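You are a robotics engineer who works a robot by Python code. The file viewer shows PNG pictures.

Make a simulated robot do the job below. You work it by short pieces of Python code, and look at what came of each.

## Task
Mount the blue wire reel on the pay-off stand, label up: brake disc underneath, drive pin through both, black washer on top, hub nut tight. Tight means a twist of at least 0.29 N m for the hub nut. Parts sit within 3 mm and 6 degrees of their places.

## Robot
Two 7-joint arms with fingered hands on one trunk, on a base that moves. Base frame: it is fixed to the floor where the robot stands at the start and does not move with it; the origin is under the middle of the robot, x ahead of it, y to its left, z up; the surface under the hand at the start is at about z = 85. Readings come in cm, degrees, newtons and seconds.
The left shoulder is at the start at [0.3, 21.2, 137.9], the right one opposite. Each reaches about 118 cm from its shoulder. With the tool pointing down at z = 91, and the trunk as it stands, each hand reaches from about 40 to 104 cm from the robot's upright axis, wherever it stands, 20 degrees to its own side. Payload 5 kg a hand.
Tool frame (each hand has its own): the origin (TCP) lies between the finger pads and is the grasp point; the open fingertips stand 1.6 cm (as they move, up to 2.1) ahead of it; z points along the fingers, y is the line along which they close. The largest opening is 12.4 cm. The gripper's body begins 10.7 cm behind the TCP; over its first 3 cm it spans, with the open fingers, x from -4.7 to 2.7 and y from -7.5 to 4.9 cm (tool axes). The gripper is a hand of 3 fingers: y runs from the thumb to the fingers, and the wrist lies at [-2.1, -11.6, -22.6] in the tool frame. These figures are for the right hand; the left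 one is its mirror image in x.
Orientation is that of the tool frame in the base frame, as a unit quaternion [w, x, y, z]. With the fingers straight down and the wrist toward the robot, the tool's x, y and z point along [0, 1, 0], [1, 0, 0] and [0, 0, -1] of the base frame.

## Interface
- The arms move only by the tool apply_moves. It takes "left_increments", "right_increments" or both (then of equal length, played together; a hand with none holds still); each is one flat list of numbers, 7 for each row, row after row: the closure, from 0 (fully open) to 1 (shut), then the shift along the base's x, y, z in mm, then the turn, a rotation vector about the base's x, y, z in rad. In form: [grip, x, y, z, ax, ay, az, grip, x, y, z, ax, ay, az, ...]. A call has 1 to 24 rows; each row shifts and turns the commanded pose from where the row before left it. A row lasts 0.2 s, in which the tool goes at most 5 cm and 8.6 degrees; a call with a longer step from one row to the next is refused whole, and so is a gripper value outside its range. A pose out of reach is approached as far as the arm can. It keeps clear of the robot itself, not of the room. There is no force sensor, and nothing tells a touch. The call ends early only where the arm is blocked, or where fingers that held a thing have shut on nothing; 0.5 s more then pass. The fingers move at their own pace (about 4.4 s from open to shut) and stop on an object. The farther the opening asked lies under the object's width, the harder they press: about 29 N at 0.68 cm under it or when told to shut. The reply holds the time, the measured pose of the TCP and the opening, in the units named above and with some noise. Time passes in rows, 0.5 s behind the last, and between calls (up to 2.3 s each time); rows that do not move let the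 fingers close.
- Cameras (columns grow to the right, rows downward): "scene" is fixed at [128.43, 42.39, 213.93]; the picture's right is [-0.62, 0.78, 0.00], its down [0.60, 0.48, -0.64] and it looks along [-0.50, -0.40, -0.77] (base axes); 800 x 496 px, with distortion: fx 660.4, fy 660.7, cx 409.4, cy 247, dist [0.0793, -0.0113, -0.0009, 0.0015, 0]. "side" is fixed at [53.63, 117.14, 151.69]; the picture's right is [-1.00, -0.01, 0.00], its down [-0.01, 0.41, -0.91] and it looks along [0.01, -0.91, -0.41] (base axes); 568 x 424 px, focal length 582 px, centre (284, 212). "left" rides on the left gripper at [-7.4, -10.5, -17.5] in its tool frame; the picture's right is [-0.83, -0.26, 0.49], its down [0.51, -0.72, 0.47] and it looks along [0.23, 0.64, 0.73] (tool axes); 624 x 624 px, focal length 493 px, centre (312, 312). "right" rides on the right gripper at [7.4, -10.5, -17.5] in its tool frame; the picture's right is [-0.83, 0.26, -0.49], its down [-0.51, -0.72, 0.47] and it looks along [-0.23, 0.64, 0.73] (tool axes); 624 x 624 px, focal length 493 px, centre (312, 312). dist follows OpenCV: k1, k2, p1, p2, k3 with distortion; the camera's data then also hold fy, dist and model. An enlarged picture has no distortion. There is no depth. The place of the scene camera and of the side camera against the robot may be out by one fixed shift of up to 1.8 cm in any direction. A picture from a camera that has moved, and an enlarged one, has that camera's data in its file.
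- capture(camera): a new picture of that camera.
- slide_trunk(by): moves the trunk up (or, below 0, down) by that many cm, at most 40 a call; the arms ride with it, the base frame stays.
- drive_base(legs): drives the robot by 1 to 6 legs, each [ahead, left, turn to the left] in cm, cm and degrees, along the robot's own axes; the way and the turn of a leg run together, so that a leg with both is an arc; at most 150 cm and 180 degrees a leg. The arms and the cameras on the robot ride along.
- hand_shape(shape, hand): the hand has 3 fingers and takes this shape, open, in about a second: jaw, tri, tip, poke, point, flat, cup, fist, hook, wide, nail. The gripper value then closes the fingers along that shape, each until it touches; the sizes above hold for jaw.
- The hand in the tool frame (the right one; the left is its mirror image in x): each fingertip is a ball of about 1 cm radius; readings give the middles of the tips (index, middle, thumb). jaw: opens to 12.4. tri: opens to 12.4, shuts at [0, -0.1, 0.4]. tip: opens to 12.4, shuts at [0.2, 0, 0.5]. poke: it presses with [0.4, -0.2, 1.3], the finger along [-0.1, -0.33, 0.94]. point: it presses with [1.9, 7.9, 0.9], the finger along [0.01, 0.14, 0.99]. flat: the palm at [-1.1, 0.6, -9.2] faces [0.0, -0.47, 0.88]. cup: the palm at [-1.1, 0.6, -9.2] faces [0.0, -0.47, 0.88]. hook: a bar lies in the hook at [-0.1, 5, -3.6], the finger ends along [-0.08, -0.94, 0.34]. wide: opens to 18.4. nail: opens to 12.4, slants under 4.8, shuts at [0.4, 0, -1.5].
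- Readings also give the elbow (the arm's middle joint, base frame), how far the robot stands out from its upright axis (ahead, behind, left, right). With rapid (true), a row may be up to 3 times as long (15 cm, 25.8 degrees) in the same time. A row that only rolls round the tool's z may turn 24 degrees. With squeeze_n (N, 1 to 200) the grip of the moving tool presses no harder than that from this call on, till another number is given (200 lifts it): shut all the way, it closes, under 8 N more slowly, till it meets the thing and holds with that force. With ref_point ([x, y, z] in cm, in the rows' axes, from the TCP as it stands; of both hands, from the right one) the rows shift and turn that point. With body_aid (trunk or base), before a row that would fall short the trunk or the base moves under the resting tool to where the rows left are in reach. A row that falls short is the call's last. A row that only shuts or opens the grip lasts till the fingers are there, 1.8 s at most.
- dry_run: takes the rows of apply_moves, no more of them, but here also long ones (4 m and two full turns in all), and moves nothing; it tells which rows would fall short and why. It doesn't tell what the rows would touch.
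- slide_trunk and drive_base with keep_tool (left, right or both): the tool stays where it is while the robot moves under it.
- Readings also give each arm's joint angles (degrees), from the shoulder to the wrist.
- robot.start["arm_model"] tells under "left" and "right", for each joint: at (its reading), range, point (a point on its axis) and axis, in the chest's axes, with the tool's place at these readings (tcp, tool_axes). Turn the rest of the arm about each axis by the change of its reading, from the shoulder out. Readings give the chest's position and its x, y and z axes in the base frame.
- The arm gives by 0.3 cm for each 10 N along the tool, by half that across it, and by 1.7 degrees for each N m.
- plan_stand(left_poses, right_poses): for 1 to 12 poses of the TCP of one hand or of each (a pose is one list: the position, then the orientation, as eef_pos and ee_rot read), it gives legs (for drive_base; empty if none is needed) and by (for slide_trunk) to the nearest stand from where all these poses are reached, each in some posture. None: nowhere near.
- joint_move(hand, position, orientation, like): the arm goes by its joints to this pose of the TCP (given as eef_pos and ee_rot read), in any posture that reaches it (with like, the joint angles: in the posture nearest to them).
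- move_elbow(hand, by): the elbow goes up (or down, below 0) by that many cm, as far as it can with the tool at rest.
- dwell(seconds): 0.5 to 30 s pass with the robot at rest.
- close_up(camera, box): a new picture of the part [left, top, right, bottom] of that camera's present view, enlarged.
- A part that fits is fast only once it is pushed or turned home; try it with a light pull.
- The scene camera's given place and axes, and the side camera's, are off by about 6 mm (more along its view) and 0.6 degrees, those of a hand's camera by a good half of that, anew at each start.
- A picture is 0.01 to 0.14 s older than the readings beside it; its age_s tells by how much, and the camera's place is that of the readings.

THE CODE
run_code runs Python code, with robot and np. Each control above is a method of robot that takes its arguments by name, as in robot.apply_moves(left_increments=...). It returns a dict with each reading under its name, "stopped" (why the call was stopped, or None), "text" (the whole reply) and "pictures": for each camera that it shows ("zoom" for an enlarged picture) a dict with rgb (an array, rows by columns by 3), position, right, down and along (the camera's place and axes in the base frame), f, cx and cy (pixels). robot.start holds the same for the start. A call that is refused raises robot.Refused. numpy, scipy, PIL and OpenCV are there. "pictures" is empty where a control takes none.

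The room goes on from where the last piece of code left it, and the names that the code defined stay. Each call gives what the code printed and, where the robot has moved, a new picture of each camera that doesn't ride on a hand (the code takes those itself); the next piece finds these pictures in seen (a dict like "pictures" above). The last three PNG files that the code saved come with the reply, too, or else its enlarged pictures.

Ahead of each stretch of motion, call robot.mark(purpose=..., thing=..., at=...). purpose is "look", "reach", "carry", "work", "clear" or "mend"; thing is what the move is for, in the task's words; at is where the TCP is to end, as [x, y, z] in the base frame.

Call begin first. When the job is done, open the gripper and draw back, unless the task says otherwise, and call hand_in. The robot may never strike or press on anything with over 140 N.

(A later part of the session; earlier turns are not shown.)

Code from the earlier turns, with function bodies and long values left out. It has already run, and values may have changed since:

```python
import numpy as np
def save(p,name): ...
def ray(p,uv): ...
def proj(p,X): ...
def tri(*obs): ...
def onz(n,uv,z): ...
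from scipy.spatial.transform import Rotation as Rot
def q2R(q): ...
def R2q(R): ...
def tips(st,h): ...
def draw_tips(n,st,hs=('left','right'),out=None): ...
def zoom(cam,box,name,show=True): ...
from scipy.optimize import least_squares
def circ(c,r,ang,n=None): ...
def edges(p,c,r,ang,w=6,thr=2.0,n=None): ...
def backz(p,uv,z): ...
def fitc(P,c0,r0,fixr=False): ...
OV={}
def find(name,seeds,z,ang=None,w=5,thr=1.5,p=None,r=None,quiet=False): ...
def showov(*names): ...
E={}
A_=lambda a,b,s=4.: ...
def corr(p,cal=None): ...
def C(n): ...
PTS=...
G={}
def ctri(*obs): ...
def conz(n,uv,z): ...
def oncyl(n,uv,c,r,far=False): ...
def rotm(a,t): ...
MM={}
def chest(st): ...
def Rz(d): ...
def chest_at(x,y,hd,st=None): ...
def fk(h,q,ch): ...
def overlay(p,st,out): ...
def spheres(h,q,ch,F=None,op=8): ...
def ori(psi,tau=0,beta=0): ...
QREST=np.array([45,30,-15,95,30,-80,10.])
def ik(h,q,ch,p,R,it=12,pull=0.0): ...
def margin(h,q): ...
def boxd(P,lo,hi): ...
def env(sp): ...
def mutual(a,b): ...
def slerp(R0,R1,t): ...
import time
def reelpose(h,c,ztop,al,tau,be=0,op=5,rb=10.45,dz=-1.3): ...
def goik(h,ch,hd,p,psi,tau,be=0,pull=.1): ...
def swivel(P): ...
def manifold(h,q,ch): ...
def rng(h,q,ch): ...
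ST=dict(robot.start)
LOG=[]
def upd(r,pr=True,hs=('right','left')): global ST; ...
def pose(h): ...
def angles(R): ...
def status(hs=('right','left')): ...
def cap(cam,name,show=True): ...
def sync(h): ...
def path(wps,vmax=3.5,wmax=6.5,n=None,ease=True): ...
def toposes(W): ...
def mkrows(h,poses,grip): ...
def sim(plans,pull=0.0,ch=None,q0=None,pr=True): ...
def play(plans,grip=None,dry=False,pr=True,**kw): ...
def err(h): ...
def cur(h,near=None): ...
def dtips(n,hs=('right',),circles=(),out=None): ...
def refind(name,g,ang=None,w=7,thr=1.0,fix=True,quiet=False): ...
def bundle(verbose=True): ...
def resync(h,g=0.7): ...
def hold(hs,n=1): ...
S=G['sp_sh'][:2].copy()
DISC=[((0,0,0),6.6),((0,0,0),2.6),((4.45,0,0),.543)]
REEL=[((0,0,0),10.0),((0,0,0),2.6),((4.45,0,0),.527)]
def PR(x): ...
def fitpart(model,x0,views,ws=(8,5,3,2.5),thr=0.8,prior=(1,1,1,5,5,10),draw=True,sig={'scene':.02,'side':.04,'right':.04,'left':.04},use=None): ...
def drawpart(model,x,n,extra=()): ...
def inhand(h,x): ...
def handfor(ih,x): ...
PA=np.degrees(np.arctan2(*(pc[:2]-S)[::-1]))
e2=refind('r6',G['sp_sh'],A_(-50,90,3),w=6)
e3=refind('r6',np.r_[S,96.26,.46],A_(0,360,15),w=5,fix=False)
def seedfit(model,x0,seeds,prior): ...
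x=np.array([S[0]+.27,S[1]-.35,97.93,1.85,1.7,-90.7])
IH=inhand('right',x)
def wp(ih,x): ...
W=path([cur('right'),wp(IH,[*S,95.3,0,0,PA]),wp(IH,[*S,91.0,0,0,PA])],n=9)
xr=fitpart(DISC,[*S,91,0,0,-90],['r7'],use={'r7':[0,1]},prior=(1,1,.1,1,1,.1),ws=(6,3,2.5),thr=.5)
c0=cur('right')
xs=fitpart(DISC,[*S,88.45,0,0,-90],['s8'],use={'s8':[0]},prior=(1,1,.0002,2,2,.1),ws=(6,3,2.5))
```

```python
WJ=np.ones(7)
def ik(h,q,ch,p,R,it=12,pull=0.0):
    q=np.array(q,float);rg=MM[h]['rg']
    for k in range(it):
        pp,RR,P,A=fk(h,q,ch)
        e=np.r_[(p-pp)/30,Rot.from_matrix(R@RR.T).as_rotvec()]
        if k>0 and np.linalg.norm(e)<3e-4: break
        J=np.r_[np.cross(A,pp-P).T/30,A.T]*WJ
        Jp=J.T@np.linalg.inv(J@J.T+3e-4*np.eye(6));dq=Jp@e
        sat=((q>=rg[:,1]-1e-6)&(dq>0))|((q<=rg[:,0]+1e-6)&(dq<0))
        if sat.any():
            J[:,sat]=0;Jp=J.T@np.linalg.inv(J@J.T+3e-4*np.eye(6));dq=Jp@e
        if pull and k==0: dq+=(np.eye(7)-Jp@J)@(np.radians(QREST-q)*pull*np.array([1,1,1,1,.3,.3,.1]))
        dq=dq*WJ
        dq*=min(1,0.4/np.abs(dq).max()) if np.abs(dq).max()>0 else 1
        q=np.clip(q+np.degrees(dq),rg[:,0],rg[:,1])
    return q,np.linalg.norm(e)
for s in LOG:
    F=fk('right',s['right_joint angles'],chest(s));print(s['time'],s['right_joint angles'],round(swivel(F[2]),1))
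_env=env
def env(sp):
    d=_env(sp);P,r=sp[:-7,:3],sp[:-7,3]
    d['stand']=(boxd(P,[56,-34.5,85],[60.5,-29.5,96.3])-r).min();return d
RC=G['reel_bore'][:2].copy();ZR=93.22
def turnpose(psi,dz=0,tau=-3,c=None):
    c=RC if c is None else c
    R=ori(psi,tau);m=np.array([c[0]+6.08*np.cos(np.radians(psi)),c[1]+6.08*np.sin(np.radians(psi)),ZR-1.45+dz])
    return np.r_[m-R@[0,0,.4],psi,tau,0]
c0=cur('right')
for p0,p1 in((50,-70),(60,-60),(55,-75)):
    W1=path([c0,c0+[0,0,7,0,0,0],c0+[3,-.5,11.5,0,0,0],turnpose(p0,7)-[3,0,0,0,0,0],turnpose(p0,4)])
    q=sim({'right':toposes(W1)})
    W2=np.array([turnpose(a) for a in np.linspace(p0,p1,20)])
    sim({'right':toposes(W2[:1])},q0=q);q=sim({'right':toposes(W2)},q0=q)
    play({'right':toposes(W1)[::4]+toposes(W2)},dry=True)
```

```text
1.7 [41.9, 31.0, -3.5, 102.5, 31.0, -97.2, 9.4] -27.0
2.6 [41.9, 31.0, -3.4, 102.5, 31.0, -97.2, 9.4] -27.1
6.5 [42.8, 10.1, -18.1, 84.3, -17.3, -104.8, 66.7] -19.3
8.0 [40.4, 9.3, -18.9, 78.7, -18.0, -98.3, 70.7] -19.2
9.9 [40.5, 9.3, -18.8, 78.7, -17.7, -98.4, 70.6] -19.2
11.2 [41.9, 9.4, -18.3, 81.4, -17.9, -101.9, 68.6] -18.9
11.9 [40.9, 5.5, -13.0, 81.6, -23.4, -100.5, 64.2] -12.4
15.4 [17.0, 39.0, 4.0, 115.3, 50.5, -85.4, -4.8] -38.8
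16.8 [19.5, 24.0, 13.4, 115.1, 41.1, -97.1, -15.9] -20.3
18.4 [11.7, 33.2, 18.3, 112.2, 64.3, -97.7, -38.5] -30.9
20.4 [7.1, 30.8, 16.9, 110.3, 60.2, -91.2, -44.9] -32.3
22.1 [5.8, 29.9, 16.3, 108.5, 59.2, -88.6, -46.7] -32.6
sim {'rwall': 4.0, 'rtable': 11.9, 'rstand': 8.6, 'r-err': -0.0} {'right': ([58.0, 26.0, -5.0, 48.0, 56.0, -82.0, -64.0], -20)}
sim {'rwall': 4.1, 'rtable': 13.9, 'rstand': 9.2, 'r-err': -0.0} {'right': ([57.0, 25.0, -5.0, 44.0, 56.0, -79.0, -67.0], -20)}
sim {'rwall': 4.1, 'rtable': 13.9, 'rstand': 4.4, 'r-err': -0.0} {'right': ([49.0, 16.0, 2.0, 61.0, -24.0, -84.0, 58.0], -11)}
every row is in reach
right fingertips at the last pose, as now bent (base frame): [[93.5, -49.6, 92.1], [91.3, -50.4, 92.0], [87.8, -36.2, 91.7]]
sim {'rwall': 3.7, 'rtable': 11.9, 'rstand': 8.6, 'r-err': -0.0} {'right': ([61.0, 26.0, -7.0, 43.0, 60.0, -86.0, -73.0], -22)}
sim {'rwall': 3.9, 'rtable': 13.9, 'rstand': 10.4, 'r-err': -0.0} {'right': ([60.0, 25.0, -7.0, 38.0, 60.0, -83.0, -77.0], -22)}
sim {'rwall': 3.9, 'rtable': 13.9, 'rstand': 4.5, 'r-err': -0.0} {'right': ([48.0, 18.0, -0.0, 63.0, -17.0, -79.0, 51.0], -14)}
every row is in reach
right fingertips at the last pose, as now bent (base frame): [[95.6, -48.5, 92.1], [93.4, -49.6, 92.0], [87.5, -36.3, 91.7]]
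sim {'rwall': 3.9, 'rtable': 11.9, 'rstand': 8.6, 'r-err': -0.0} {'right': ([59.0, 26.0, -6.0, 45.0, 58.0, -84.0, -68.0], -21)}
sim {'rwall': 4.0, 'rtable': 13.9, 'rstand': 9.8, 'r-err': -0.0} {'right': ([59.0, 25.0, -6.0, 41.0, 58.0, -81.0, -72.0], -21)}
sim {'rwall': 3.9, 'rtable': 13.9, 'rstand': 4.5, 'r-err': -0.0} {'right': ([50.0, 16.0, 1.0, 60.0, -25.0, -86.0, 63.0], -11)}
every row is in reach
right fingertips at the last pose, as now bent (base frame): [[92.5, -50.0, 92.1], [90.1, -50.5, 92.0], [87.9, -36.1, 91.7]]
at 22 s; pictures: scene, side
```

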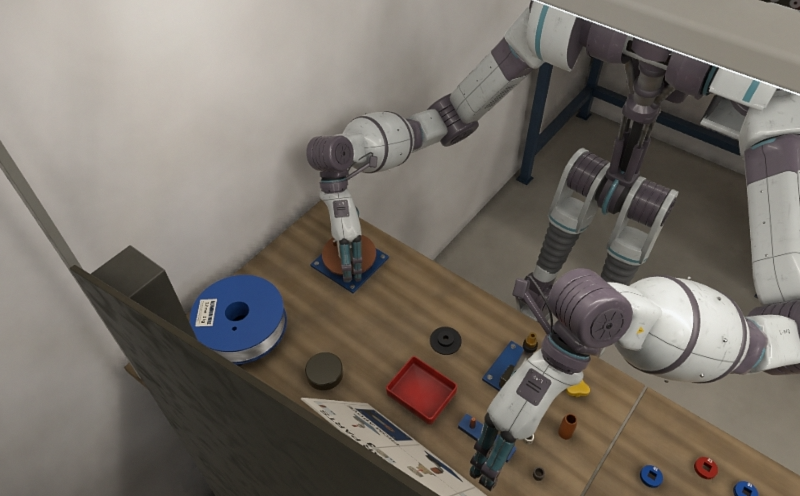

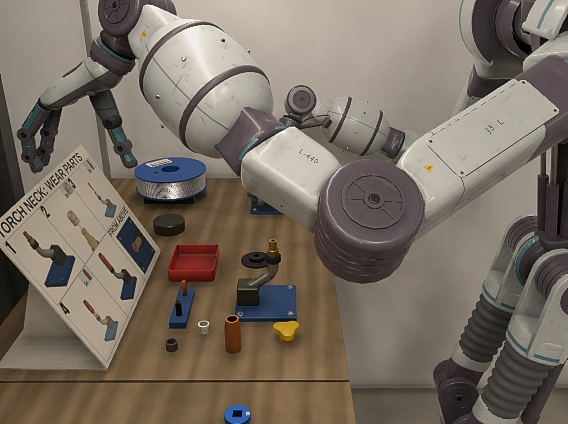

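```python
robot.mark(purpose='clear',thing='brake disc',at=[float(c0[0]),float(c0[1]),99.])
play(hold(['right'],1),grip=0.17,pr=False);print(ST['right_width'],ST['right_fingertips'])
P0=43
W1=path([c0,c0+[0,0,7,0,0,0],c0+[4,.8,11.5,-4,0,0],turnpose(P0-5,7.5)-[4,0,0,0,0,0],turnpose(P0,4.2)])
pl=toposes(W1);sim({'right':pl})
g=np.where(np.arange(len(W1))>np.argmax(W1[:,2]>98),0.5,0.17)
k=int(np.argmax(W1[:,2]>98))+1
if ST['right_width']>14:
    play({'right':pl[:k]},grip=g[:k])
    robot.mark(purpose='reach',thing='blue wire reel',at=turnpose(P0)[:3].tolist())
    q=sim({'right':pl[k:]})
    if ST['stands out'][3]<62.6:
        play({'right':pl[k:]},grip=g[k:])
        cap('right','r9');zoom('side',[120,120,230,210],'d9');zoom('scene',[180,250,310,370],'s9')
        for n in('r9','d9','s9'): dtips(n,circles=[G[k] for k in('reel_top','reel_bore','reel_hole')])
```

```text
["right joints allow a turn about the tool's z of: [220.0, -170.0]"]
15.32 [[0.9, 8.65, -0.54], [-1.55, 8.76, -0.36], [-0.02, -8.7, -0.76]]
sim {'rwall': 4.4, 'rtable': 11.9, 'rstand': 8.6, 'r-err': -0.0} {'right': ([56.0, 26.0, -3.0, 51.0, 52.0, -79.0, -57.0], -19)}
["right joints allow a turn about the tool's z of: [190.0, -170.0]"]
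t 25.4 base [6.49, 9.72, 0.1] out [89.6, 26.0, 55.3, 59.5] chest [5.34, 9.84, 138.14]
right [ 61.14 -30.85  99.96] [43.95  0.74 -0.31] w 15.29 tips [[0.83, 8.5, -0.52], [-1.55, 8.76, -0.36], [-0.02, -8.7, -0.76]] q [ 15.6  32.8  15.2 112.4  60.  -96.9 -34.7] elb [17.08, -38.21, 99.19] sw -30 {'wall': 6.7}
 err right [ 0.09  0.02 -0.12] [ 0.19  0.3  -0.09]
sim {'rwall': 4.4, 'rstand': 9.5, 'r-err': -0.0} {'right': ([56.0, 26.0, -3.0, 51.0, 52.0, -79.0, -57.0], -19)}
["right joints allow a turn about the tool's z of: [160.0, -30.0]"]
t 28.1 base [6.49, 9.72, 0.1] out [94.2, 26.0, 55.4, 61.5] chest [5.3, 9.88, 138.07]
right [ 92.75 -33.44  96.5 ] [42.46 -2.83  0.12] w 9.06 tips [[0.82, 5.51, 0.5], [-1.59, 5.62, 0.52], [0.07, -5.8, 0.3]] q [ 56.5  25.4  -2.5  50.3  51.6 -79.4 -56.5] elb [42.5, -31.74, 112.48] sw -19 {'wall': 4.5, 'stand': 10.9}
 err right [0.04 0.04 0.13] [-0.03  0.21 -0.54]
at 28 s; pictures: scene, side, r9.png, d9.png, s9.png
```

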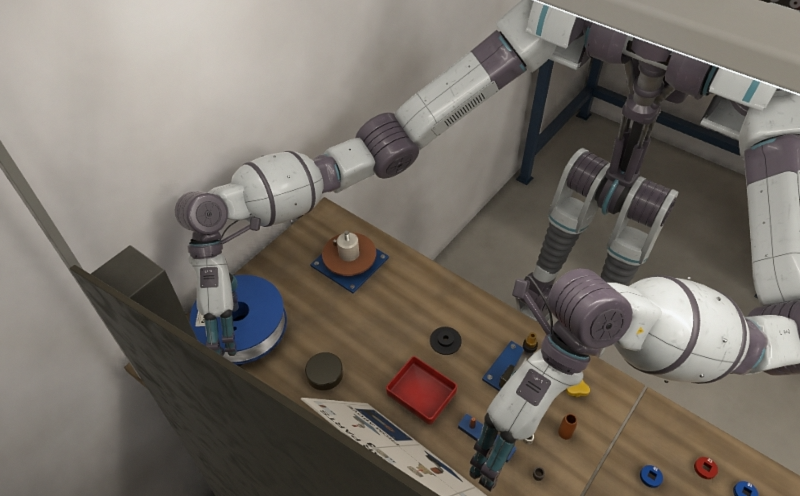

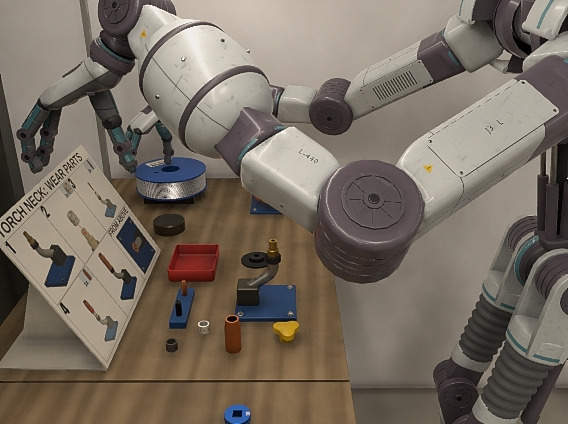

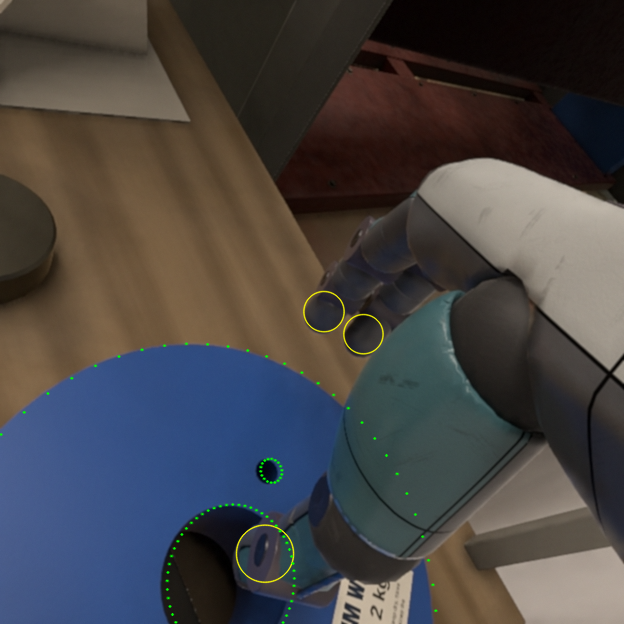

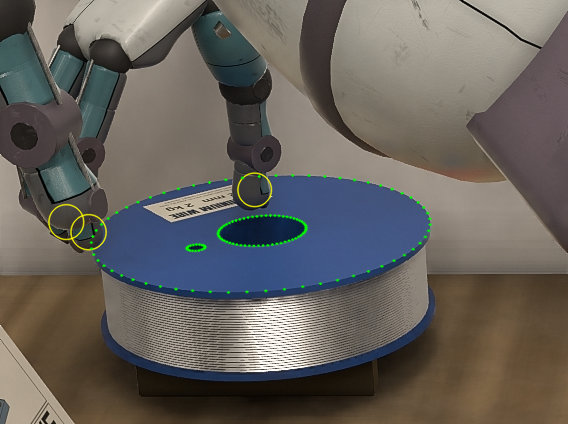

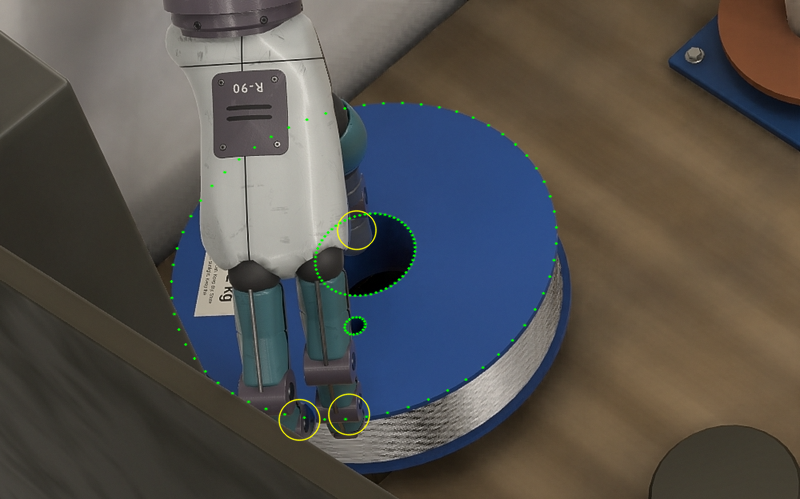

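```python
zoom('right',[100,324,400,624],'r9z',False)
OV.clear()
E['reel_top'].append(refind('r9z',G['reel_top'],A_(50,120,2),w=12));E['reel_bore'].append(refind('r9z',G['reel_bore'],A_(60,200,3),w=14));E['reel_hole'].append(refind('r9z',G['reel_hole'],A_(0,360,15),w=10))
E['sp_sh'].append(e2);PTS['stud'].append(('r6',tuple(proj(C('r6'),e3['c']))))
E['reel_hole'].append(refind('r3r',G['reel_hole'],A_(0,360,15),w=8));E['reel_top'].append(refind('r3r',G['reel_top'],A_(-100,10,3),w=10))
E['disc_bore'].append(refind('r3z',G['disc_bore'],A_(-70,110,3),w=8))
bundle()
RC=G['reel_bore'][:2].copy();ZR=G['reel_bore'][2];S=G['sp_sh'][:2].copy();ZF=G['flange'][2]+.09
play({'right':toposes(path([cur('right'),turnpose(P0)],n=5))})
play(hold(['right'],1),grip=1.0,squeeze_n=29)
zoom('right',[180,250,554,624],'r10');zoom('side',[120,130,220,210],'d10');zoom('scene',[170,260,310,370],'s10')
xr=fitpart(REEL,[*RC,ZR,0,0,40.9],['s10','d10'],ws=(5,3,2.5));dtips('r10')
```

```text
r9z c [ 88.06 -37.59] z 93.21171905223629 r 10.009 n 25 rms 0.005
r9z c [ 88.05 -37.55] z 93.21531028273121 r 2.599 n 42 rms 0.003
r9z c [ 91.42 -34.65] z 93.21633354234383 r 0.527 n 24 rms 0.003
r3r c [ 91.5  -34.35] z 93.21633354234383 r 0.527 n 24 rms 0.006
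r3r c [ 88.08 -37.21] z 93.21171905223629 r 10.009 n 35 rms 0.019
r3z c [ 84.85 -15.55] z 88.30695845669806 r 2.604 n 60 rms 0.008
scene [ 0.123  0.467 -0.655 -0.073 -0.023  0.132]
side [ 0.24   0.681  0.815 -0.305 -0.262  0.112]
right [ 0.243 -0.014  0.435 -0.244 -0.125  0.033]
left [-0.099  0.016 -0.038 -0.03  -0.089  0.044]
shift [-0.04   0.124 -0.536] cost 34.68470850699441 
 [[-0.012 -0.022  0.004  0.013 -0.007  0.   ]
 [ 0.     0.053  0.017 -0.078 -0.001  0.038]
 [-0.092  0.008 -0.008 -0.022 -0.084  0.045]
 [-0.009  0.001 -0.001 -0.004 -0.012  0.006]
 [ 0.058  0.011  0.028  0.001  0.021 -0.021]
 [ 0.043  0.016  0.006  0.006  0.045 -0.043]
 [ 0.011 -0.074 -0.033  0.045  0.002 -0.014]]
reel_top [ 88.205 -37.665  93.135  10.011] [0.049 0.054 0.173 0.023]
reel_bore [ 88.206 -37.661  93.138   2.601] [0.048 0.052 0.172 0.008]
reel_hole [ 91.575 -34.745  93.132   0.53 ] [0.048 0.051 0.171 0.005]
disc_top [ 84.841 -15.691  88.243   6.605] [0.05  0.054 0.171 0.015]
disc_bore [ 84.844 -15.688  88.241   2.605] [0.05  0.054 0.171 0.008]
disc_hole [ 80.642 -14.235  88.243   0.543] [0.054 0.058 0.171 0.008]
w_hole [61.736  0.043 86.207  0.649] [0.086 0.084 0.174 0.009]
w_boss [61.735  0.043 86.204  1.798] [0.086 0.085 0.175 0.01 ]
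w_top [61.731  0.042 85.203  3.595] [0.086 0.085 0.175 0.012]
flange [ 58.065 -32.188  87.692   5.208] [0.072 0.075 0.178 0.016]
sp_sh [ 58.062 -32.187  93.196   2.516] [0.071 0.069 0.174 0.011]
{('lab1', 'd_reel2'): 0.05, ('lab2', 'd_reel2'): 0.08, ('lab2', 'r_reel2'): 0.07, ('lab3', 's_reel2'): 0.05, ('lab3', 'd_reel2'): 0.12, ('(600, 143)', 's_rh2'): [0.1, -0.1], ('(278, 432)', 's_rh2'): [0.16, -0.04], ('(489, 375)', 'd_lh2'): [-0.14, -0.11], ('(117, 391)', 'd_lh2'): [-0.02, 0.08], ('(553, 199)', 'd_lh2'): [-0.1, -0.07]}
["right joints allow a turn about the tool's z of: [160.0, -20.0]"]
t 29.6 base [6.48, 9.72, 0.1] out [94.0, 26.0, 55.4, 61.4] chest [5.29, 9.88, 138.07]
right [ 92.72 -33.39  91.92] [43.08 -2.98  0.04] w 9.06 tips [[0.82, 5.51, 0.5], [-1.59, 5.62, 0.52], [0.07, -5.8, 0.3]] q [ 55.4  24.6  -2.4  46.6  52.1 -76.  -60.2] elb [42.51, -31.16, 111.86] sw -19 {'wall': 4.6, 'stand': 8.2}
 err right [ 0.08  0.14 -0.17] [0.02 0.04 0.08]
["right joints allow a turn about the tool's z of: [160.0, -20.0]"]
t 31.3 base [6.49, 9.72, 0.1] out [93.7, 26.0, 55.4, 61.4] chest [5.32, 9.88, 138.06]
right [ 92.77 -33.36  91.91] [43.07 -2.77 -0.05] w 6.41 tips [[0.93, 4.46, 0.55], [-1.61, 4.31, 0.53], [-0.02, -4.19, 0.47]] q [ 55.5  24.6  -2.4  46.6  52.  -76.  -60.1] elb [42.56, -31.29, 111.61] sw -19 {'wall': 4.6, 'stand': 8.2}
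 err right [ 0.13  0.17 -0.18] [-0.19  0.14  0.07]
fit [ 88.2  -37.67  93.13  -0.05   0.    40.49] [('s10', 0, 54, 0.009), ('s10', 1, 42, 0.001), ('s10', 2, 5, 0.029), ('d10', 0, 68, 0.004), ('d10', 1, 72, 0.002), ('d10', 2, 24, 0.006)]
at 31 s; pictures: scene, side, s10.png, d10.png, r10.png
```

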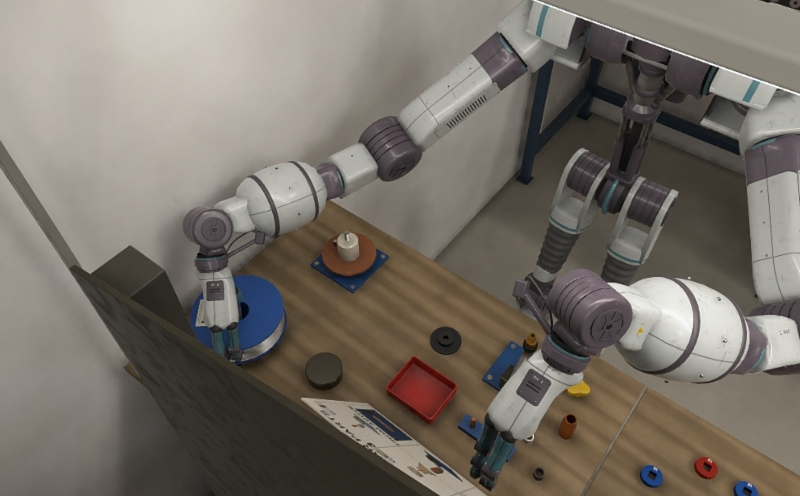

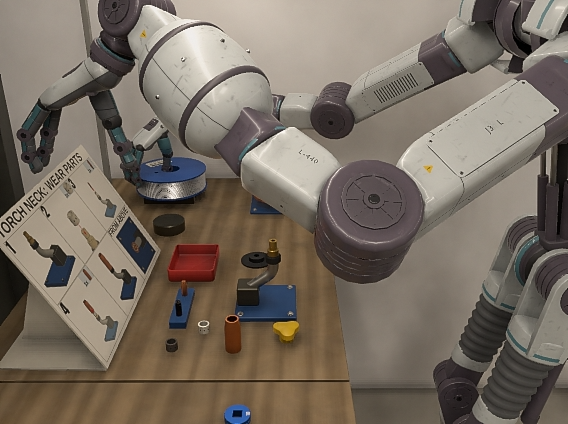

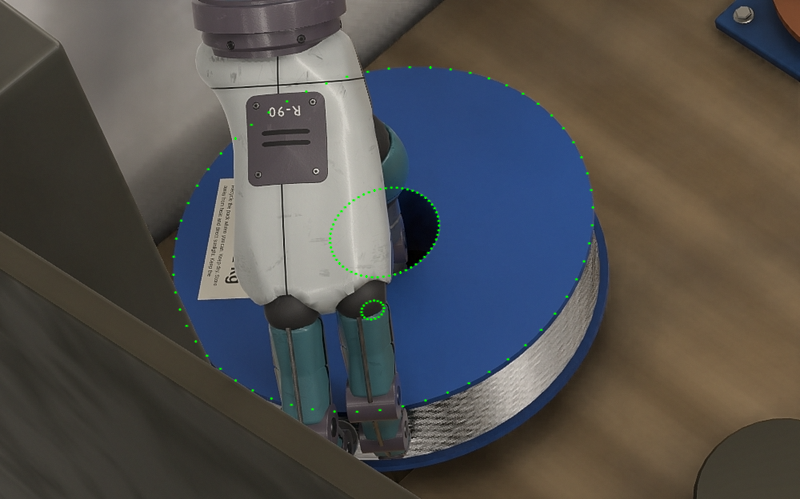

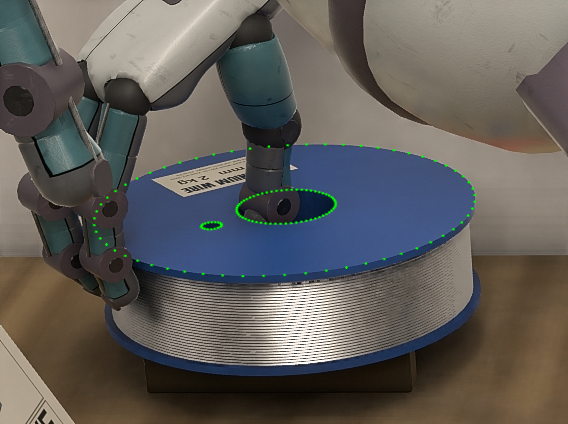

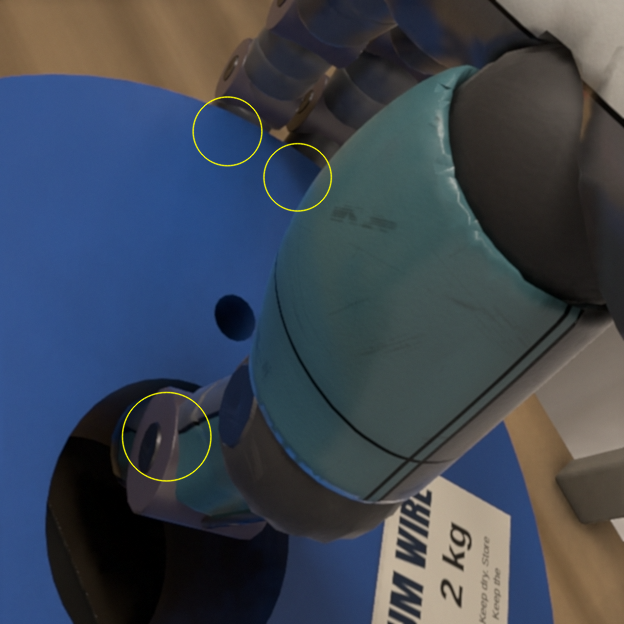

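```python
robot.mark(purpose='work',thing='blue wire reel',at=turnpose(-80)[:3].tolist())
W=np.array([turnpose(a,dz) for a,dz in[(43,.25),(42,.5),(39,.6),(35,.6),(30,.6),(25,.6),(20,.6)]])
play({'right':toposes(W)})
zoom('right',[180,250,554,624],'r11');zoom('side',[120,130,220,210],'d11');zoom('scene',[170,260,310,370],'s11')
xr=fitpart(REEL,[*RC,ZR+.1,0,0,20],['s11','d11'],ws=(10,6,4,3,2.5));dtips('r11')
```

```text
["right joints allow a turn about the tool's z of: [130.0, -40.0]"]
t 33.2 base [6.48, 9.72, 0.1] out [95.8, 26.0, 55.3, 59.7] chest [5.53, 9.72, 138.07]
right [ 94.04 -35.62  92.13] [20.78 -2.99  0.11] w 6.05 tips [[0.91, 4.31, 0.48], [-1.55, 4.33, 0.51], [-0.2, -4.28, 0.37]] q [ 50.9  24.4  -1.   55.1  41.1 -68.  -36.2] elb [39.97, -30.88, 109.14] sw -19 {'wall': 5.8, 'stand': 6.5}
 err right [ 0.14 -0.03 -0.56] [0.1  0.05 0.78]
fit [ 88.43 -38.52  93.2   -0.01  -0.52  22.91] [('s11', 0, 45, 0.012), ('s11', 1, 64, 0.007), ('s11', 2, 24, 0.007), ('d11', 0, 78, 0.006), ('d11', 1, 75, 0.002), ('d11', 2, 24, 0.003)]
at 33 s; pictures: scene, side, s11.png, d11.png, r11.png
```

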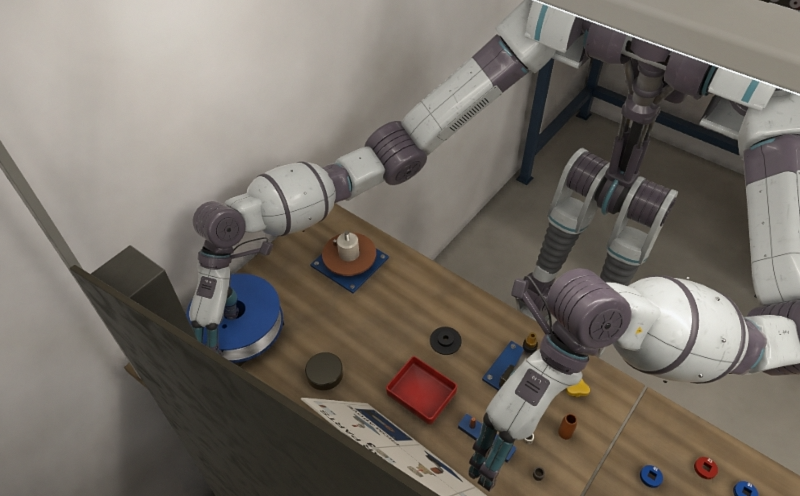

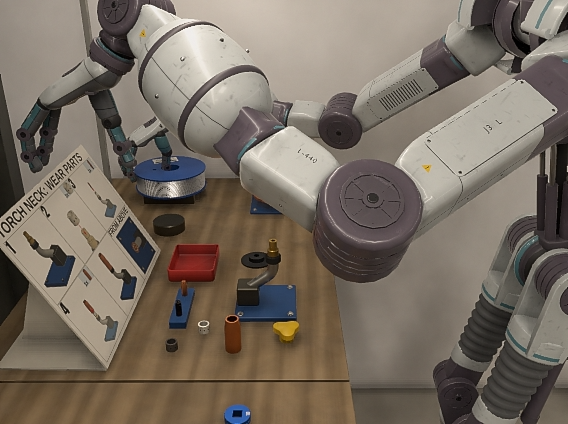

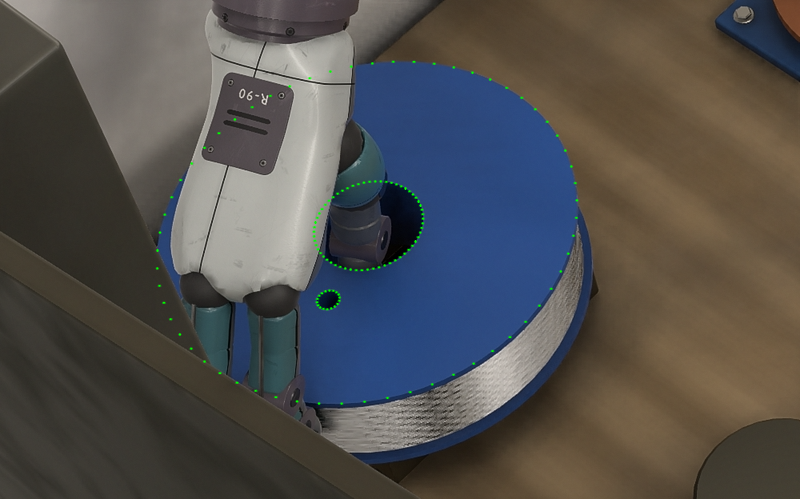

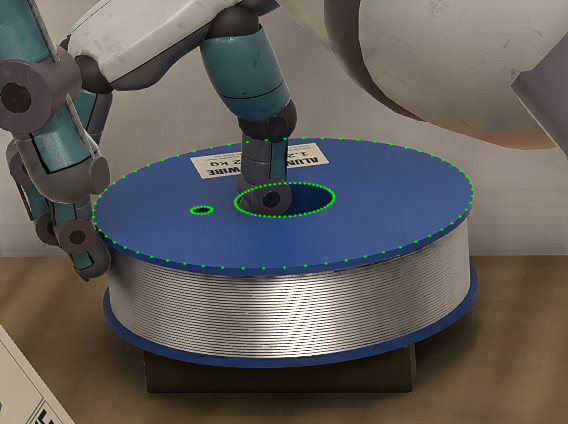

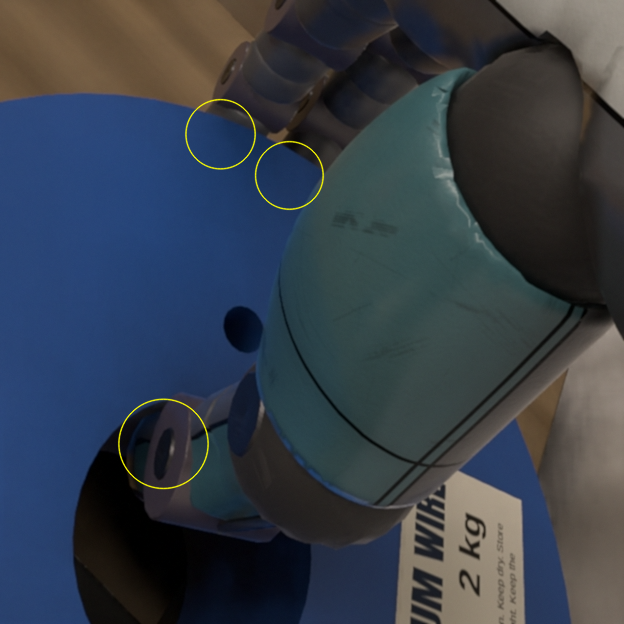

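```python
W=np.array([turnpose(a,.5) for a in[17,12,6,0,-6,-12,-18,-24,-29,-32]])
play({'right':toposes(W)})
zoom('side',[120,130,220,210],'d11');zoom('scene',[170,260,310,370],'s11')
xr=fitpart(REEL,[RC[0]-.5,RC[1]-.8,ZR+.1,0,0,-28],['s11','d11'],ws=(12,8,6,4,3,2.5))
```

```text
["right joints allow a turn about the tool's z of: [80.0, -80.0]"]
t 35.6 base [6.48, 9.72, 0.1] out [93.2, 26.0, 55.2, 57.6] chest [5.5, 9.7, 138.06]
right [ 93.28 -40.9   92.41] [-31.33  -2.67   0.08] w 6.05 tips [[0.91, 4.31, 0.48], [-1.53, 4.21, 0.47], [0.27, -4.45, 0.41]] q [ 46.3  19.8   1.8  65.    0.1 -69.   21.9] elb [38.75, -27.43, 105.25] sw -15 {'wall': 9.5, 'stand': 4.4}
 err right [-0.06 -0.03 -0.18] [0.24 0.24 0.67]
fit [ 88.06 -37.68  93.19  -0.14  -0.45 -33.7 ] [('s11', 0, 52, 0.011), ('s11', 1, 75, 0.011), ('s11', 2, 24, 0.012), ('d11', 0, 84, 0.001), ('d11', 1, 74, 0.001), ('d11', 2, 24, 0.001)]
at 36 s; pictures: scene, side, s11.png, d11.png
```

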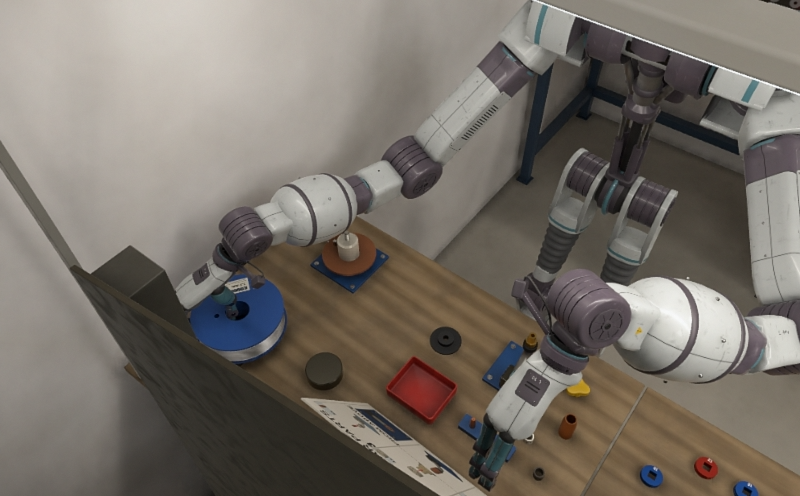

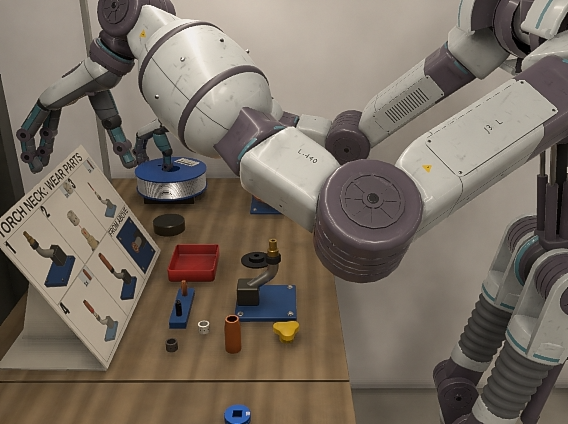

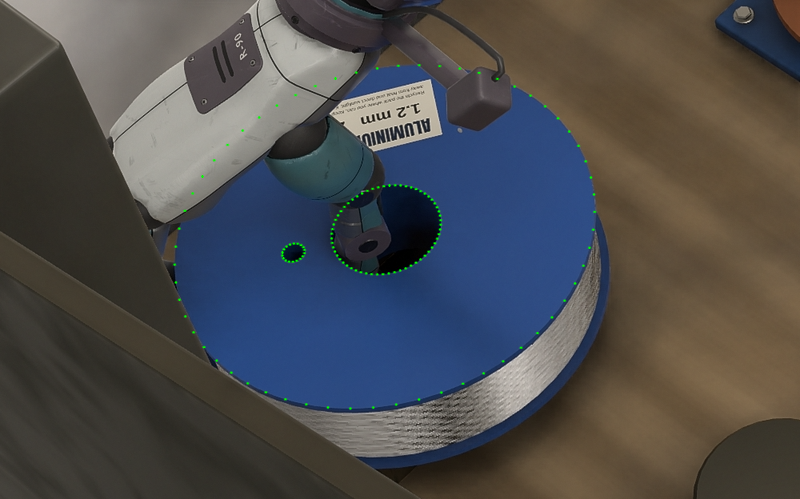

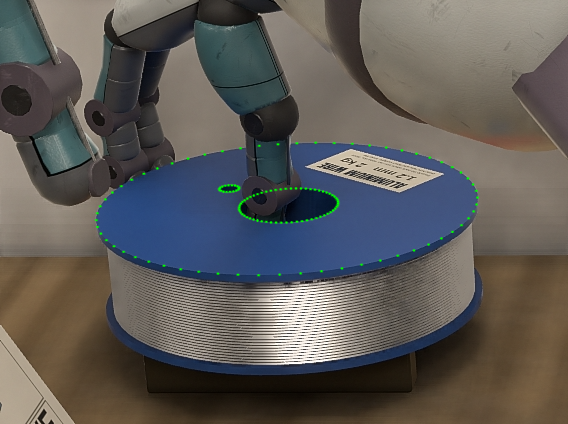

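```python
an=np.array([-35,-40,-46,-52,-58,-64,-70,-75,-78.5,-80,-80]);dz=[.5]*9+[.3,0.05];t=np.clip((an+32)/-48,0,1)
W=np.array([turnpose(a,d,c=RC+np.array([-.6,.7])*tt) for a,d,tt in zip(an,dz,t)])
sim({'right':toposes(W)})
play({'right':toposes(W)})
robot.mark(purpose='clear',thing='blue wire reel',at=(W[-1,:3]+[0,0,5]).tolist())
if ST['stands out'][3]<62.5: play(hold(['right'],1),grip=1-8.8/18.4)
zoom('side',[120,130,220,210],'d11');zoom('scene',[170,260,310,370],'s11')
xr=fitpart(REEL,[RC[0]-.7,RC[1]+.7,ZR,0,0,-81],['s11','d11'],ws=(12,8,6,4,3,2.5))
print([np.linalg.norm(t[:2]-xr[:2]).round(2) for t in tips(ST,'right')],tips(ST,'right'))
```

```text
sim {'rwall': 4.4, 'rtable': 13.7, 'rstand': 4.4, 'r-err': -0.0} {'right': ([49.0, 13.0, 4.0, 62.0, -30.0, -89.0, 65.0], -7)}
["right joints allow a turn about the tool's z of: [40.0, -140.0]"]
t 38.1 base [6.48, 9.72, 0.1] out [89.7, 26.0, 55.3, 61.4] chest [5.38, 9.76, 138.19]
right [ 88.66 -42.83  92.19] [-79.56  -2.77   0.09] w 6.02 tips [[0.91, 4.31, 0.48], [-1.53, 4.21, 0.47], [0.11, -4.28, 0.43]] q [ 49.3  13.1   4.7  61.3 -30.  -88.6  64.5] elb [41.73, -22.47, 106.05] sw -7 {'wall': 5.3, 'stand': 5.3}
 err right [0.   0.1  0.05] [ 0.24 -0.05  0.44]
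["right joints allow a turn about the tool's z of: [40.0, -140.0]"]
t 40.4 base [6.48, 9.72, 0.1] out [89.6, 26.0, 55.3, 61.9] chest [5.24, 9.86, 138.01]
right [ 88.7  -42.8   92.06] [-80.24  -3.01   0.2 ] w 8.65 tips [[0.83, 5.3, 0.42], [-1.55, 5.41, 0.47], [0.11, -5.49, 0.29]] q [ 49.6  13.    4.6  60.9 -30.6 -88.7  65.3] elb [41.36, -22.13, 106.52] sw -7 {'wall': 4.1, 'stand': 5.3}
 err right [ 0.04  0.13 -0.08] [ 0.03 -0.2  -0.24]
fit [ 87.61 -36.97  93.12  -0.03   0.01 -77.07] [('s11', 0, 60, 0.011), ('s11', 1, 80, 0.001), ('s11', 2, 7, 0.032), ('d11', 0, 83, 0.002), ('d11', 1, 80, 0.001), ('d11', 2, 5, 0.052)]
[np.float64(11.29), np.float64(11.46), np.float64(0.51)] [[ 90.42  -47.897  91.922]
 [ 88.093 -48.411  91.869]
 [ 87.884 -37.393  91.483]]
at 40 s; pictures: scene, side, s11.png, d11.png
```

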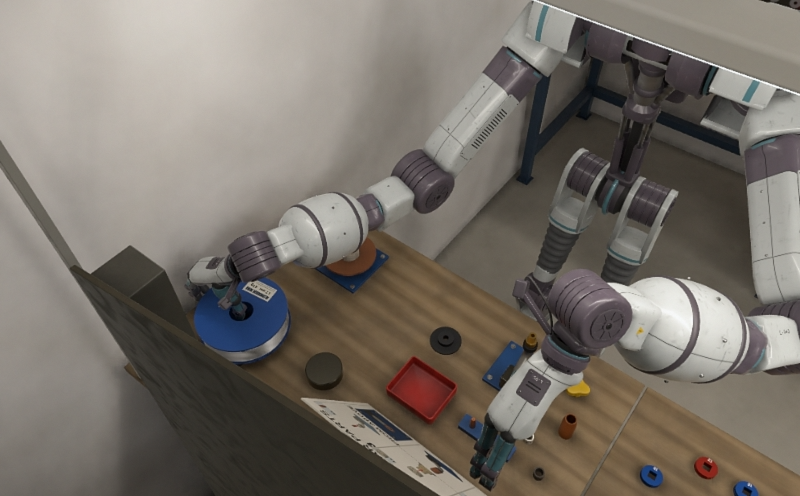

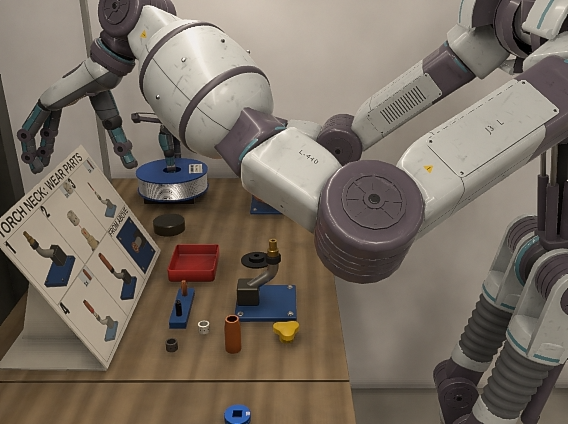

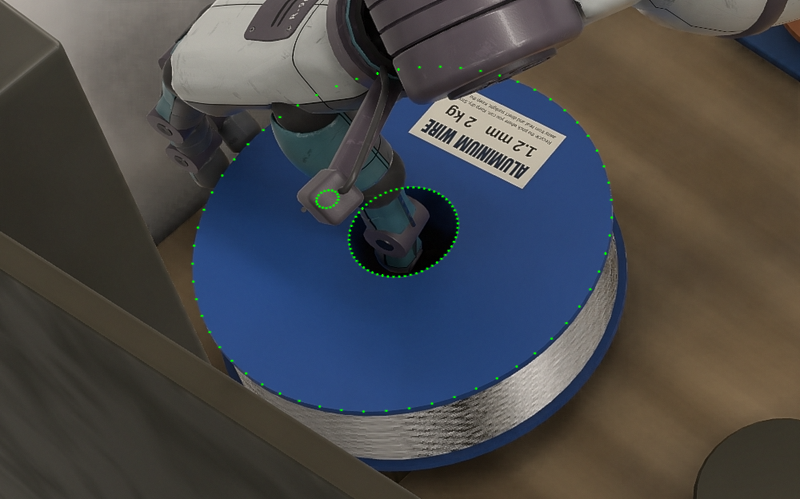

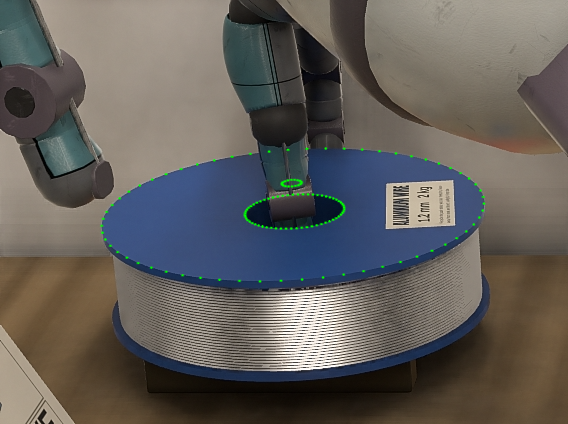

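```python
def ang(v): return np.degrees(np.arctan2(v[1],v[0]))
Y0=ang(G['reel_hole'][:2]-G['reel_bore'][:2])
LAB={k:Rz(-Y0)@(conz('s_reel2',PTS[k][0][1],G['reel_bore'][2]+.03)-G['reel_bore'][:3]) for k in('lab1','lab2','lab3')}
LAB['lab4']=Rz(-Y0)@(conz('s_reel2',(173,286),G['reel_bore'][2]+.03)-G['reel_bore'][:3])
for k,uv in(('lab1',(523,189)),('lab2',(409,133)),('lab3',(567,137))):
    X=conz('s11',uv,xr[2]+.03)-xr[:3];print(k,ang(X)-ang(LAB[k]),np.linalg.norm(X),np.linalg.norm(LAB[k]))
RC=xr[:2].copy();ZR=xr[2]
def rw(h,c,zt,al,tau,be=0,op=5,rb=10.4,dz=-1.35):
    s=1 if h=='right' else -1;a=al if h=='right' else al+180
    p,R=reelpose(h,c,zt,a,tau,be,op,rb,dz);return np.r_[p,a,tau,be*s]
def chb(b):
    c,R=chest(robot.start);return Rz(b[2])@np.array([-1.2,0,c[2]])+[b[0],b[1],0],Rz(b[2])@R
def run(h,q,ch,W,rec):
    for w in W:
        q,e=ik(h,q,ch,w[:3],ori(*w[3:6]));F=fk(h,q,ch);sp=spheres(h,q,ch,F,5)
        for k,v in {**env(sp),'lim':margin(h,q),'err':-100*e}.items(): rec[k]=min(rec.get(k,99),v)
    return q
def setsw(h,q,ch,sw):
    s=-1 if h=='right' else 1
    return min(manifold(h,q,ch),key=lambda qq:abs(s*swivel(fk(h,qq,ch)[2])-sw))
def fmt(rec): return ' '.join(f'{k}{v:.0f}' for k,v in rec.items() if v<9 and not(k=='err' and v>-.3))
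t0=time.time()
for base in[(18,16,-40),(18,20,-45),(21,22,-45),(17,18,-50)]:
  ch=chb(base)
  for tau,be in((35,0),(45,0),(35,12),(45,12)):
    out=[]
    for h in('right','left'):
        w=rw(h,RC,ZR,-130,tau,be);q,e=goik(h,ch,base[2],w[:3],*w[3:])
        for sw in((10,35) if h=='right' else(35,55)):
            qq=setsw(h,q,ch,sw);rec={}
            Wc=path([[*RC,ZR,-130,0,0],[*RC,ZR+5,-130,0,0],[S[0]+14,S[1]-2,103,-134,0,0],[*S,103,-138,0,0],[*S,94,-138,0,0]],n=12,ease=False)
            q2=run(h,qq,ch,[rw(h,c[:2],c[2],c[3],tau,be) for c in Wc],rec)
            out.append(f"{h[0]}{sw}>{abs(swivel(fk(h,q2,ch)[2])):.0f} q4={qq[3]:.0f} lim{rec.pop('lim'):.0f} {fmt(rec)}")
    print(base,tau,be,' | '.join(out))
print(time.time()-t0)
```

```text
lab1 278.8289234344419 5.977089474284573 5.955705141822431
lab2 -81.82137526248567 5.895863677957465 5.915253468883585
lab3 279.0611555381115 9.118176153815433 9.114548731754434
(18, 16, -40) 35 0 r10>58 q4=44 lim0 wall3 | r35>58 q4=44 lim0 wall3 | l35>53 q4=48 lim0 torch2 | l55>54 q4=48 lim1 torch3
(18, 16, -40) 45 0 r10>47 q4=46 lim0 wall-0 | r35>47 q4=46 lim0 wall-0 | l35>42 q4=48 lim0 torch-3 board7 | l55>54 q4=48 lim8 torch3 board7
(18, 16, -40) 35 12 r10>50 q4=61 lim0 wall4 | r35>50 q4=61 lim0 wall4 | l35>44 q4=64 lim0 torch-3 | l55>56 q4=64 lim7 torch2
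(18, 16, -40) 45 12 r10>36 q4=63 lim0 wall3 | r35>47 q4=63 lim7 wall3 | l35>38 q4=64 lim4 table8 torch-4 board7 | l55>55 q4=64 lim16 torch4 board7
(18, 20, -45) 35 0 r10>55 q4=20 lim0 wall3 | r35>55 q4=20 lim0 wall3 | l35>52 q4=44 lim0 torch3 | l55>55 q4=44 lim2 torch4
(18, 20, -45) 45 0 r10>45 q4=24 lim0 wall0 | r35>45 q4=24 lim0 wall-0 | l35>41 q4=45 lim0 torch-2 board7 | l55>54 q4=45 lim9 torch4 board7
(18, 20, -45) 35 12 r10>45 q4=49 lim0 wall4 | r35>45 q4=49 lim0 wall4 | l35>43 q4=62 lim0 torch-3 | l55>56 q4=62 lim7 torch3
(18, 20, -45) 45 12 r10>32 q4=50 lim0 wall3 | r35>38 q4=50 lim4 wall3 | l35>30 q4=62 lim1 table7 torch-6 board8 | l55>55 q4=62 lim16 torch5 board7
(21, 22, -45) 35 0 r10>56 q4=32 lim0 wall3 | r35>56 q4=32 lim0 wall3 | l35>52 q4=46 lim0 torch3 | l55>53 q4=46 lim1 torch4
(21, 22, -45) 45 0 r10>46 q4=33 lim0 wall0 | r35>46 q4=33 lim0 wall-0 | l35>40 q4=48 lim0 torch-2 board6 | l55>52 q4=48 lim8 torch4 board6
(21, 22, -45) 35 12 r10>44 q4=54 lim0 wall4 | r35>44 q4=54 lim0 wall4 | l35>44 q4=63 lim0 torch-2 | l55>54 q4=63 lim6 torch3 board8
(21, 22, -45) 45 12 r10>32 q4=54 lim0 wall3 | r35>39 q4=54 lim4 wall3 | l35>37 q4=64 lim5 table9 torch-3 board6 | l55>54 q4=64 lim15 torch5 board6
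(17, 18, -50) 35 0 r10>140 q4=8 lim0 wall-5 err-37 | r35>140 q4=8 lim0 wall-5 err-37 | l35>55 q4=53 lim0 torch3 | l55>56 q4=53 lim1 torch4
(17, 18, -50) 45 0 r10>43 q4=17 lim0 wall0 | r35>43 q4=17 lim0 wall0 | l35>43 q4=54 lim0 torch-3 board7 | l55>55 q4=54 lim9 torch4 board6
(17, 18, -50) 35 12 r10>44 q4=44 lim0 wall4 | r35>44 q4=44 lim0 wall4 | l35>46 q4=68 lim0 torch-3 | l55>57 q4=68 lim7 torch3 board9
(17, 18, -50) 45 12 r10>31 q4=45 lim0 wall3 | r35>37 q4=45 lim3 wall3 | l35>32 q4=68 lim0 table6 torch-6 board7 | l55>57 q4=68 lim16 torch5 board6
2.7630648612976074
at 40 s; pictures: none, as the robot has not moved
```

```python
YR=-81.3
print('hips',conz('s_all',[(533,190),(545,135),(655,163),(640,205),(600,200)],92).round(0))
for y in(10,15,20):
    for uv in[(498,290),(505,240),(484,340),(452,370)]:
        o,d=ray(C('d_all'),uv);print(y,(o+d*(y-o[1])/d[1]).round(0),end=' ')
    print()
def occl(cam,X,sps):
    o=C(cam)['position'];d=np.array(X)-o;L=np.linalg.norm(d);d/=L;v=sps[:,:3]-o;t=np.clip(v@d,0,L)
    return (np.linalg.norm(v-t[:,None]*d,axis=1)-sps[:,3]).min()
for base in[(16,17,-40),(17,19,-43),(17,22,-43)]:
  ch=chb(base)
  for tau,be,a0 in((38,10,-130),(38,10,-122),(40,15,-128)):
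    out=[];sps=[]
    for h in('right','left'):
        w=rw(h,RC,ZR,a0,tau,be);q,e=goik(h,ch,base[2],w[:3],*w[3:])
        for sw in((40,55) if h=='right' else(72,)):
            qq=setsw(h,q,ch,sw);rec={};rec2={}
            Wc=path([[*RC,ZR,a0,0,0],[*RC,ZR+5,a0,0,0],[S[0]+14,S[1]-2,103,a0-4,0,0],[*S,103,a0-8,0,0],[*S,94,a0-8,0,0]],n=12,ease=False)
            Wh=[rw(h,c[:2],c[2],c[3],tau,be) for c in Wc]
            q2=run(h,qq,ch,Wh[:4],rec);q2=run(h,q2,ch,Wh[4:],rec2)
            out.append(f"{h[0]}{abs(swivel(fk(h,qq,ch)[2])):.0f}>{abs(swivel(fk(h,q2,ch)[2])):.0f} q4={qq[3]:.0f} {fmt(rec)} / {fmt(rec2)} q7={q2[6]:.0f}")
        sps.append(spheres(h,q2,ch))
    sps=np.concatenate(sps)
    print(base,tau,be,a0,' | '.join(out),'occ',[round(occl(c,X,sps)) for c in('s_all','d_all') for X in([*S,95],[S[0],S[1]-4.5,95],[S[0]-7,S[1],95])])
```

```text
hips [[ 15.  -7.  92.]
 [ -5. -15.  92.]
 [-13.  13.  92.]
 [  3.  17.  92.]
 [  8.   8.  92.]]
10 [10. 10. 84.] 10 [10. 10. 96.] 10 [11. 10. 71.] 10 [17. 10. 62.] 
15 [12. 15. 87.] 15 [12. 15. 98.] 15 [13. 15. 74.] 15 [19. 15. 66.] 
20 [14. 20. 90.] 20 [ 14.  20. 101.] 20 [15. 20. 78.] 20 [20. 20. 70.] 
(16, 17, -40) 38 10 -130 r42>48 q4=53 wall4 / wall7 lim1 q7=137 | r58>67 q4=53 wall4 / wall4 q7=148 | l73>73 q4=56  /  q7=149 occ [0, 2, -4, 2, 1, 3]
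(16, 17, -40) 38 10 -122 r36>43 q4=47 wall2 / wall5 lim0 q7=125 | r53>61 q4=47 wall2 / wall5 q7=136 | l71>70 q4=61  /  q7=158 occ [1, 3, -2, 0, 0, 3]
(16, 17, -40) 40 15 -128 r42>50 q4=58 wall4 / wall7 lim8 q7=136 | r59>69 q4=58 wall4 / wall4 q7=147 | l72>72 q4=63  /  q7=153 occ [1, 2, -3, 0, 0, 3]
(17, 19, -43) 38 10 -130 r43>49 q4=49 wall4 / wall7 lim3 q7=135 | r51>58 q4=49 wall4 / wall7 q7=141 | l72>72 q4=57  /  q7=151 occ [0, 2, -4, 2, 2, 3]
(17, 19, -43) 38 10 -122 r37>42 q4=42 wall2 / wall5 lim0 q7=121 | r54>62 q4=42 wall2 / wall5 q7=133 | l70>70 q4=62  /  q7=160 occ [1, 3, -2, 1, 1, 2]
(17, 19, -43) 40 15 -128 r43>50 q4=54 wall4 / wall7 q7=133 | r51>60 q4=54 wall4 / wall7 q7=139 | l72>71 q4=64  /  q7=155 occ [1, 2, -3, 1, 1, 2]
(17, 22, -43) 38 10 -130 r44>51 q4=42 wall4 / wall7 lim5 q7=133 | r52>61 q4=42 wall4 / wall7 q7=139 | l73>73 q4=51  /  q7=151 occ [0, 2, -4, 2, 2, 3]
(17, 22, -43) 38 10 -122 r38>44 q4=34 wall2 / wall5 lim3 q7=119 | r55>64 q4=34 wall2 / wall5 q7=130 | l71>70 q4=56  /  q7=160 occ [1, 3, -2, 1, 1, 2]
(17, 22, -43) 40 15 -128 r44>52 q4=49 wall4 / wall7 q7=131 | r52>62 q4=49 wall4 / wall7 q7=137 | l72>72 q4=59  /  q7=154 occ [1, 2, -3, 1, 1, 2]
at 40 s; pictures: none, as the robot has not moved
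```

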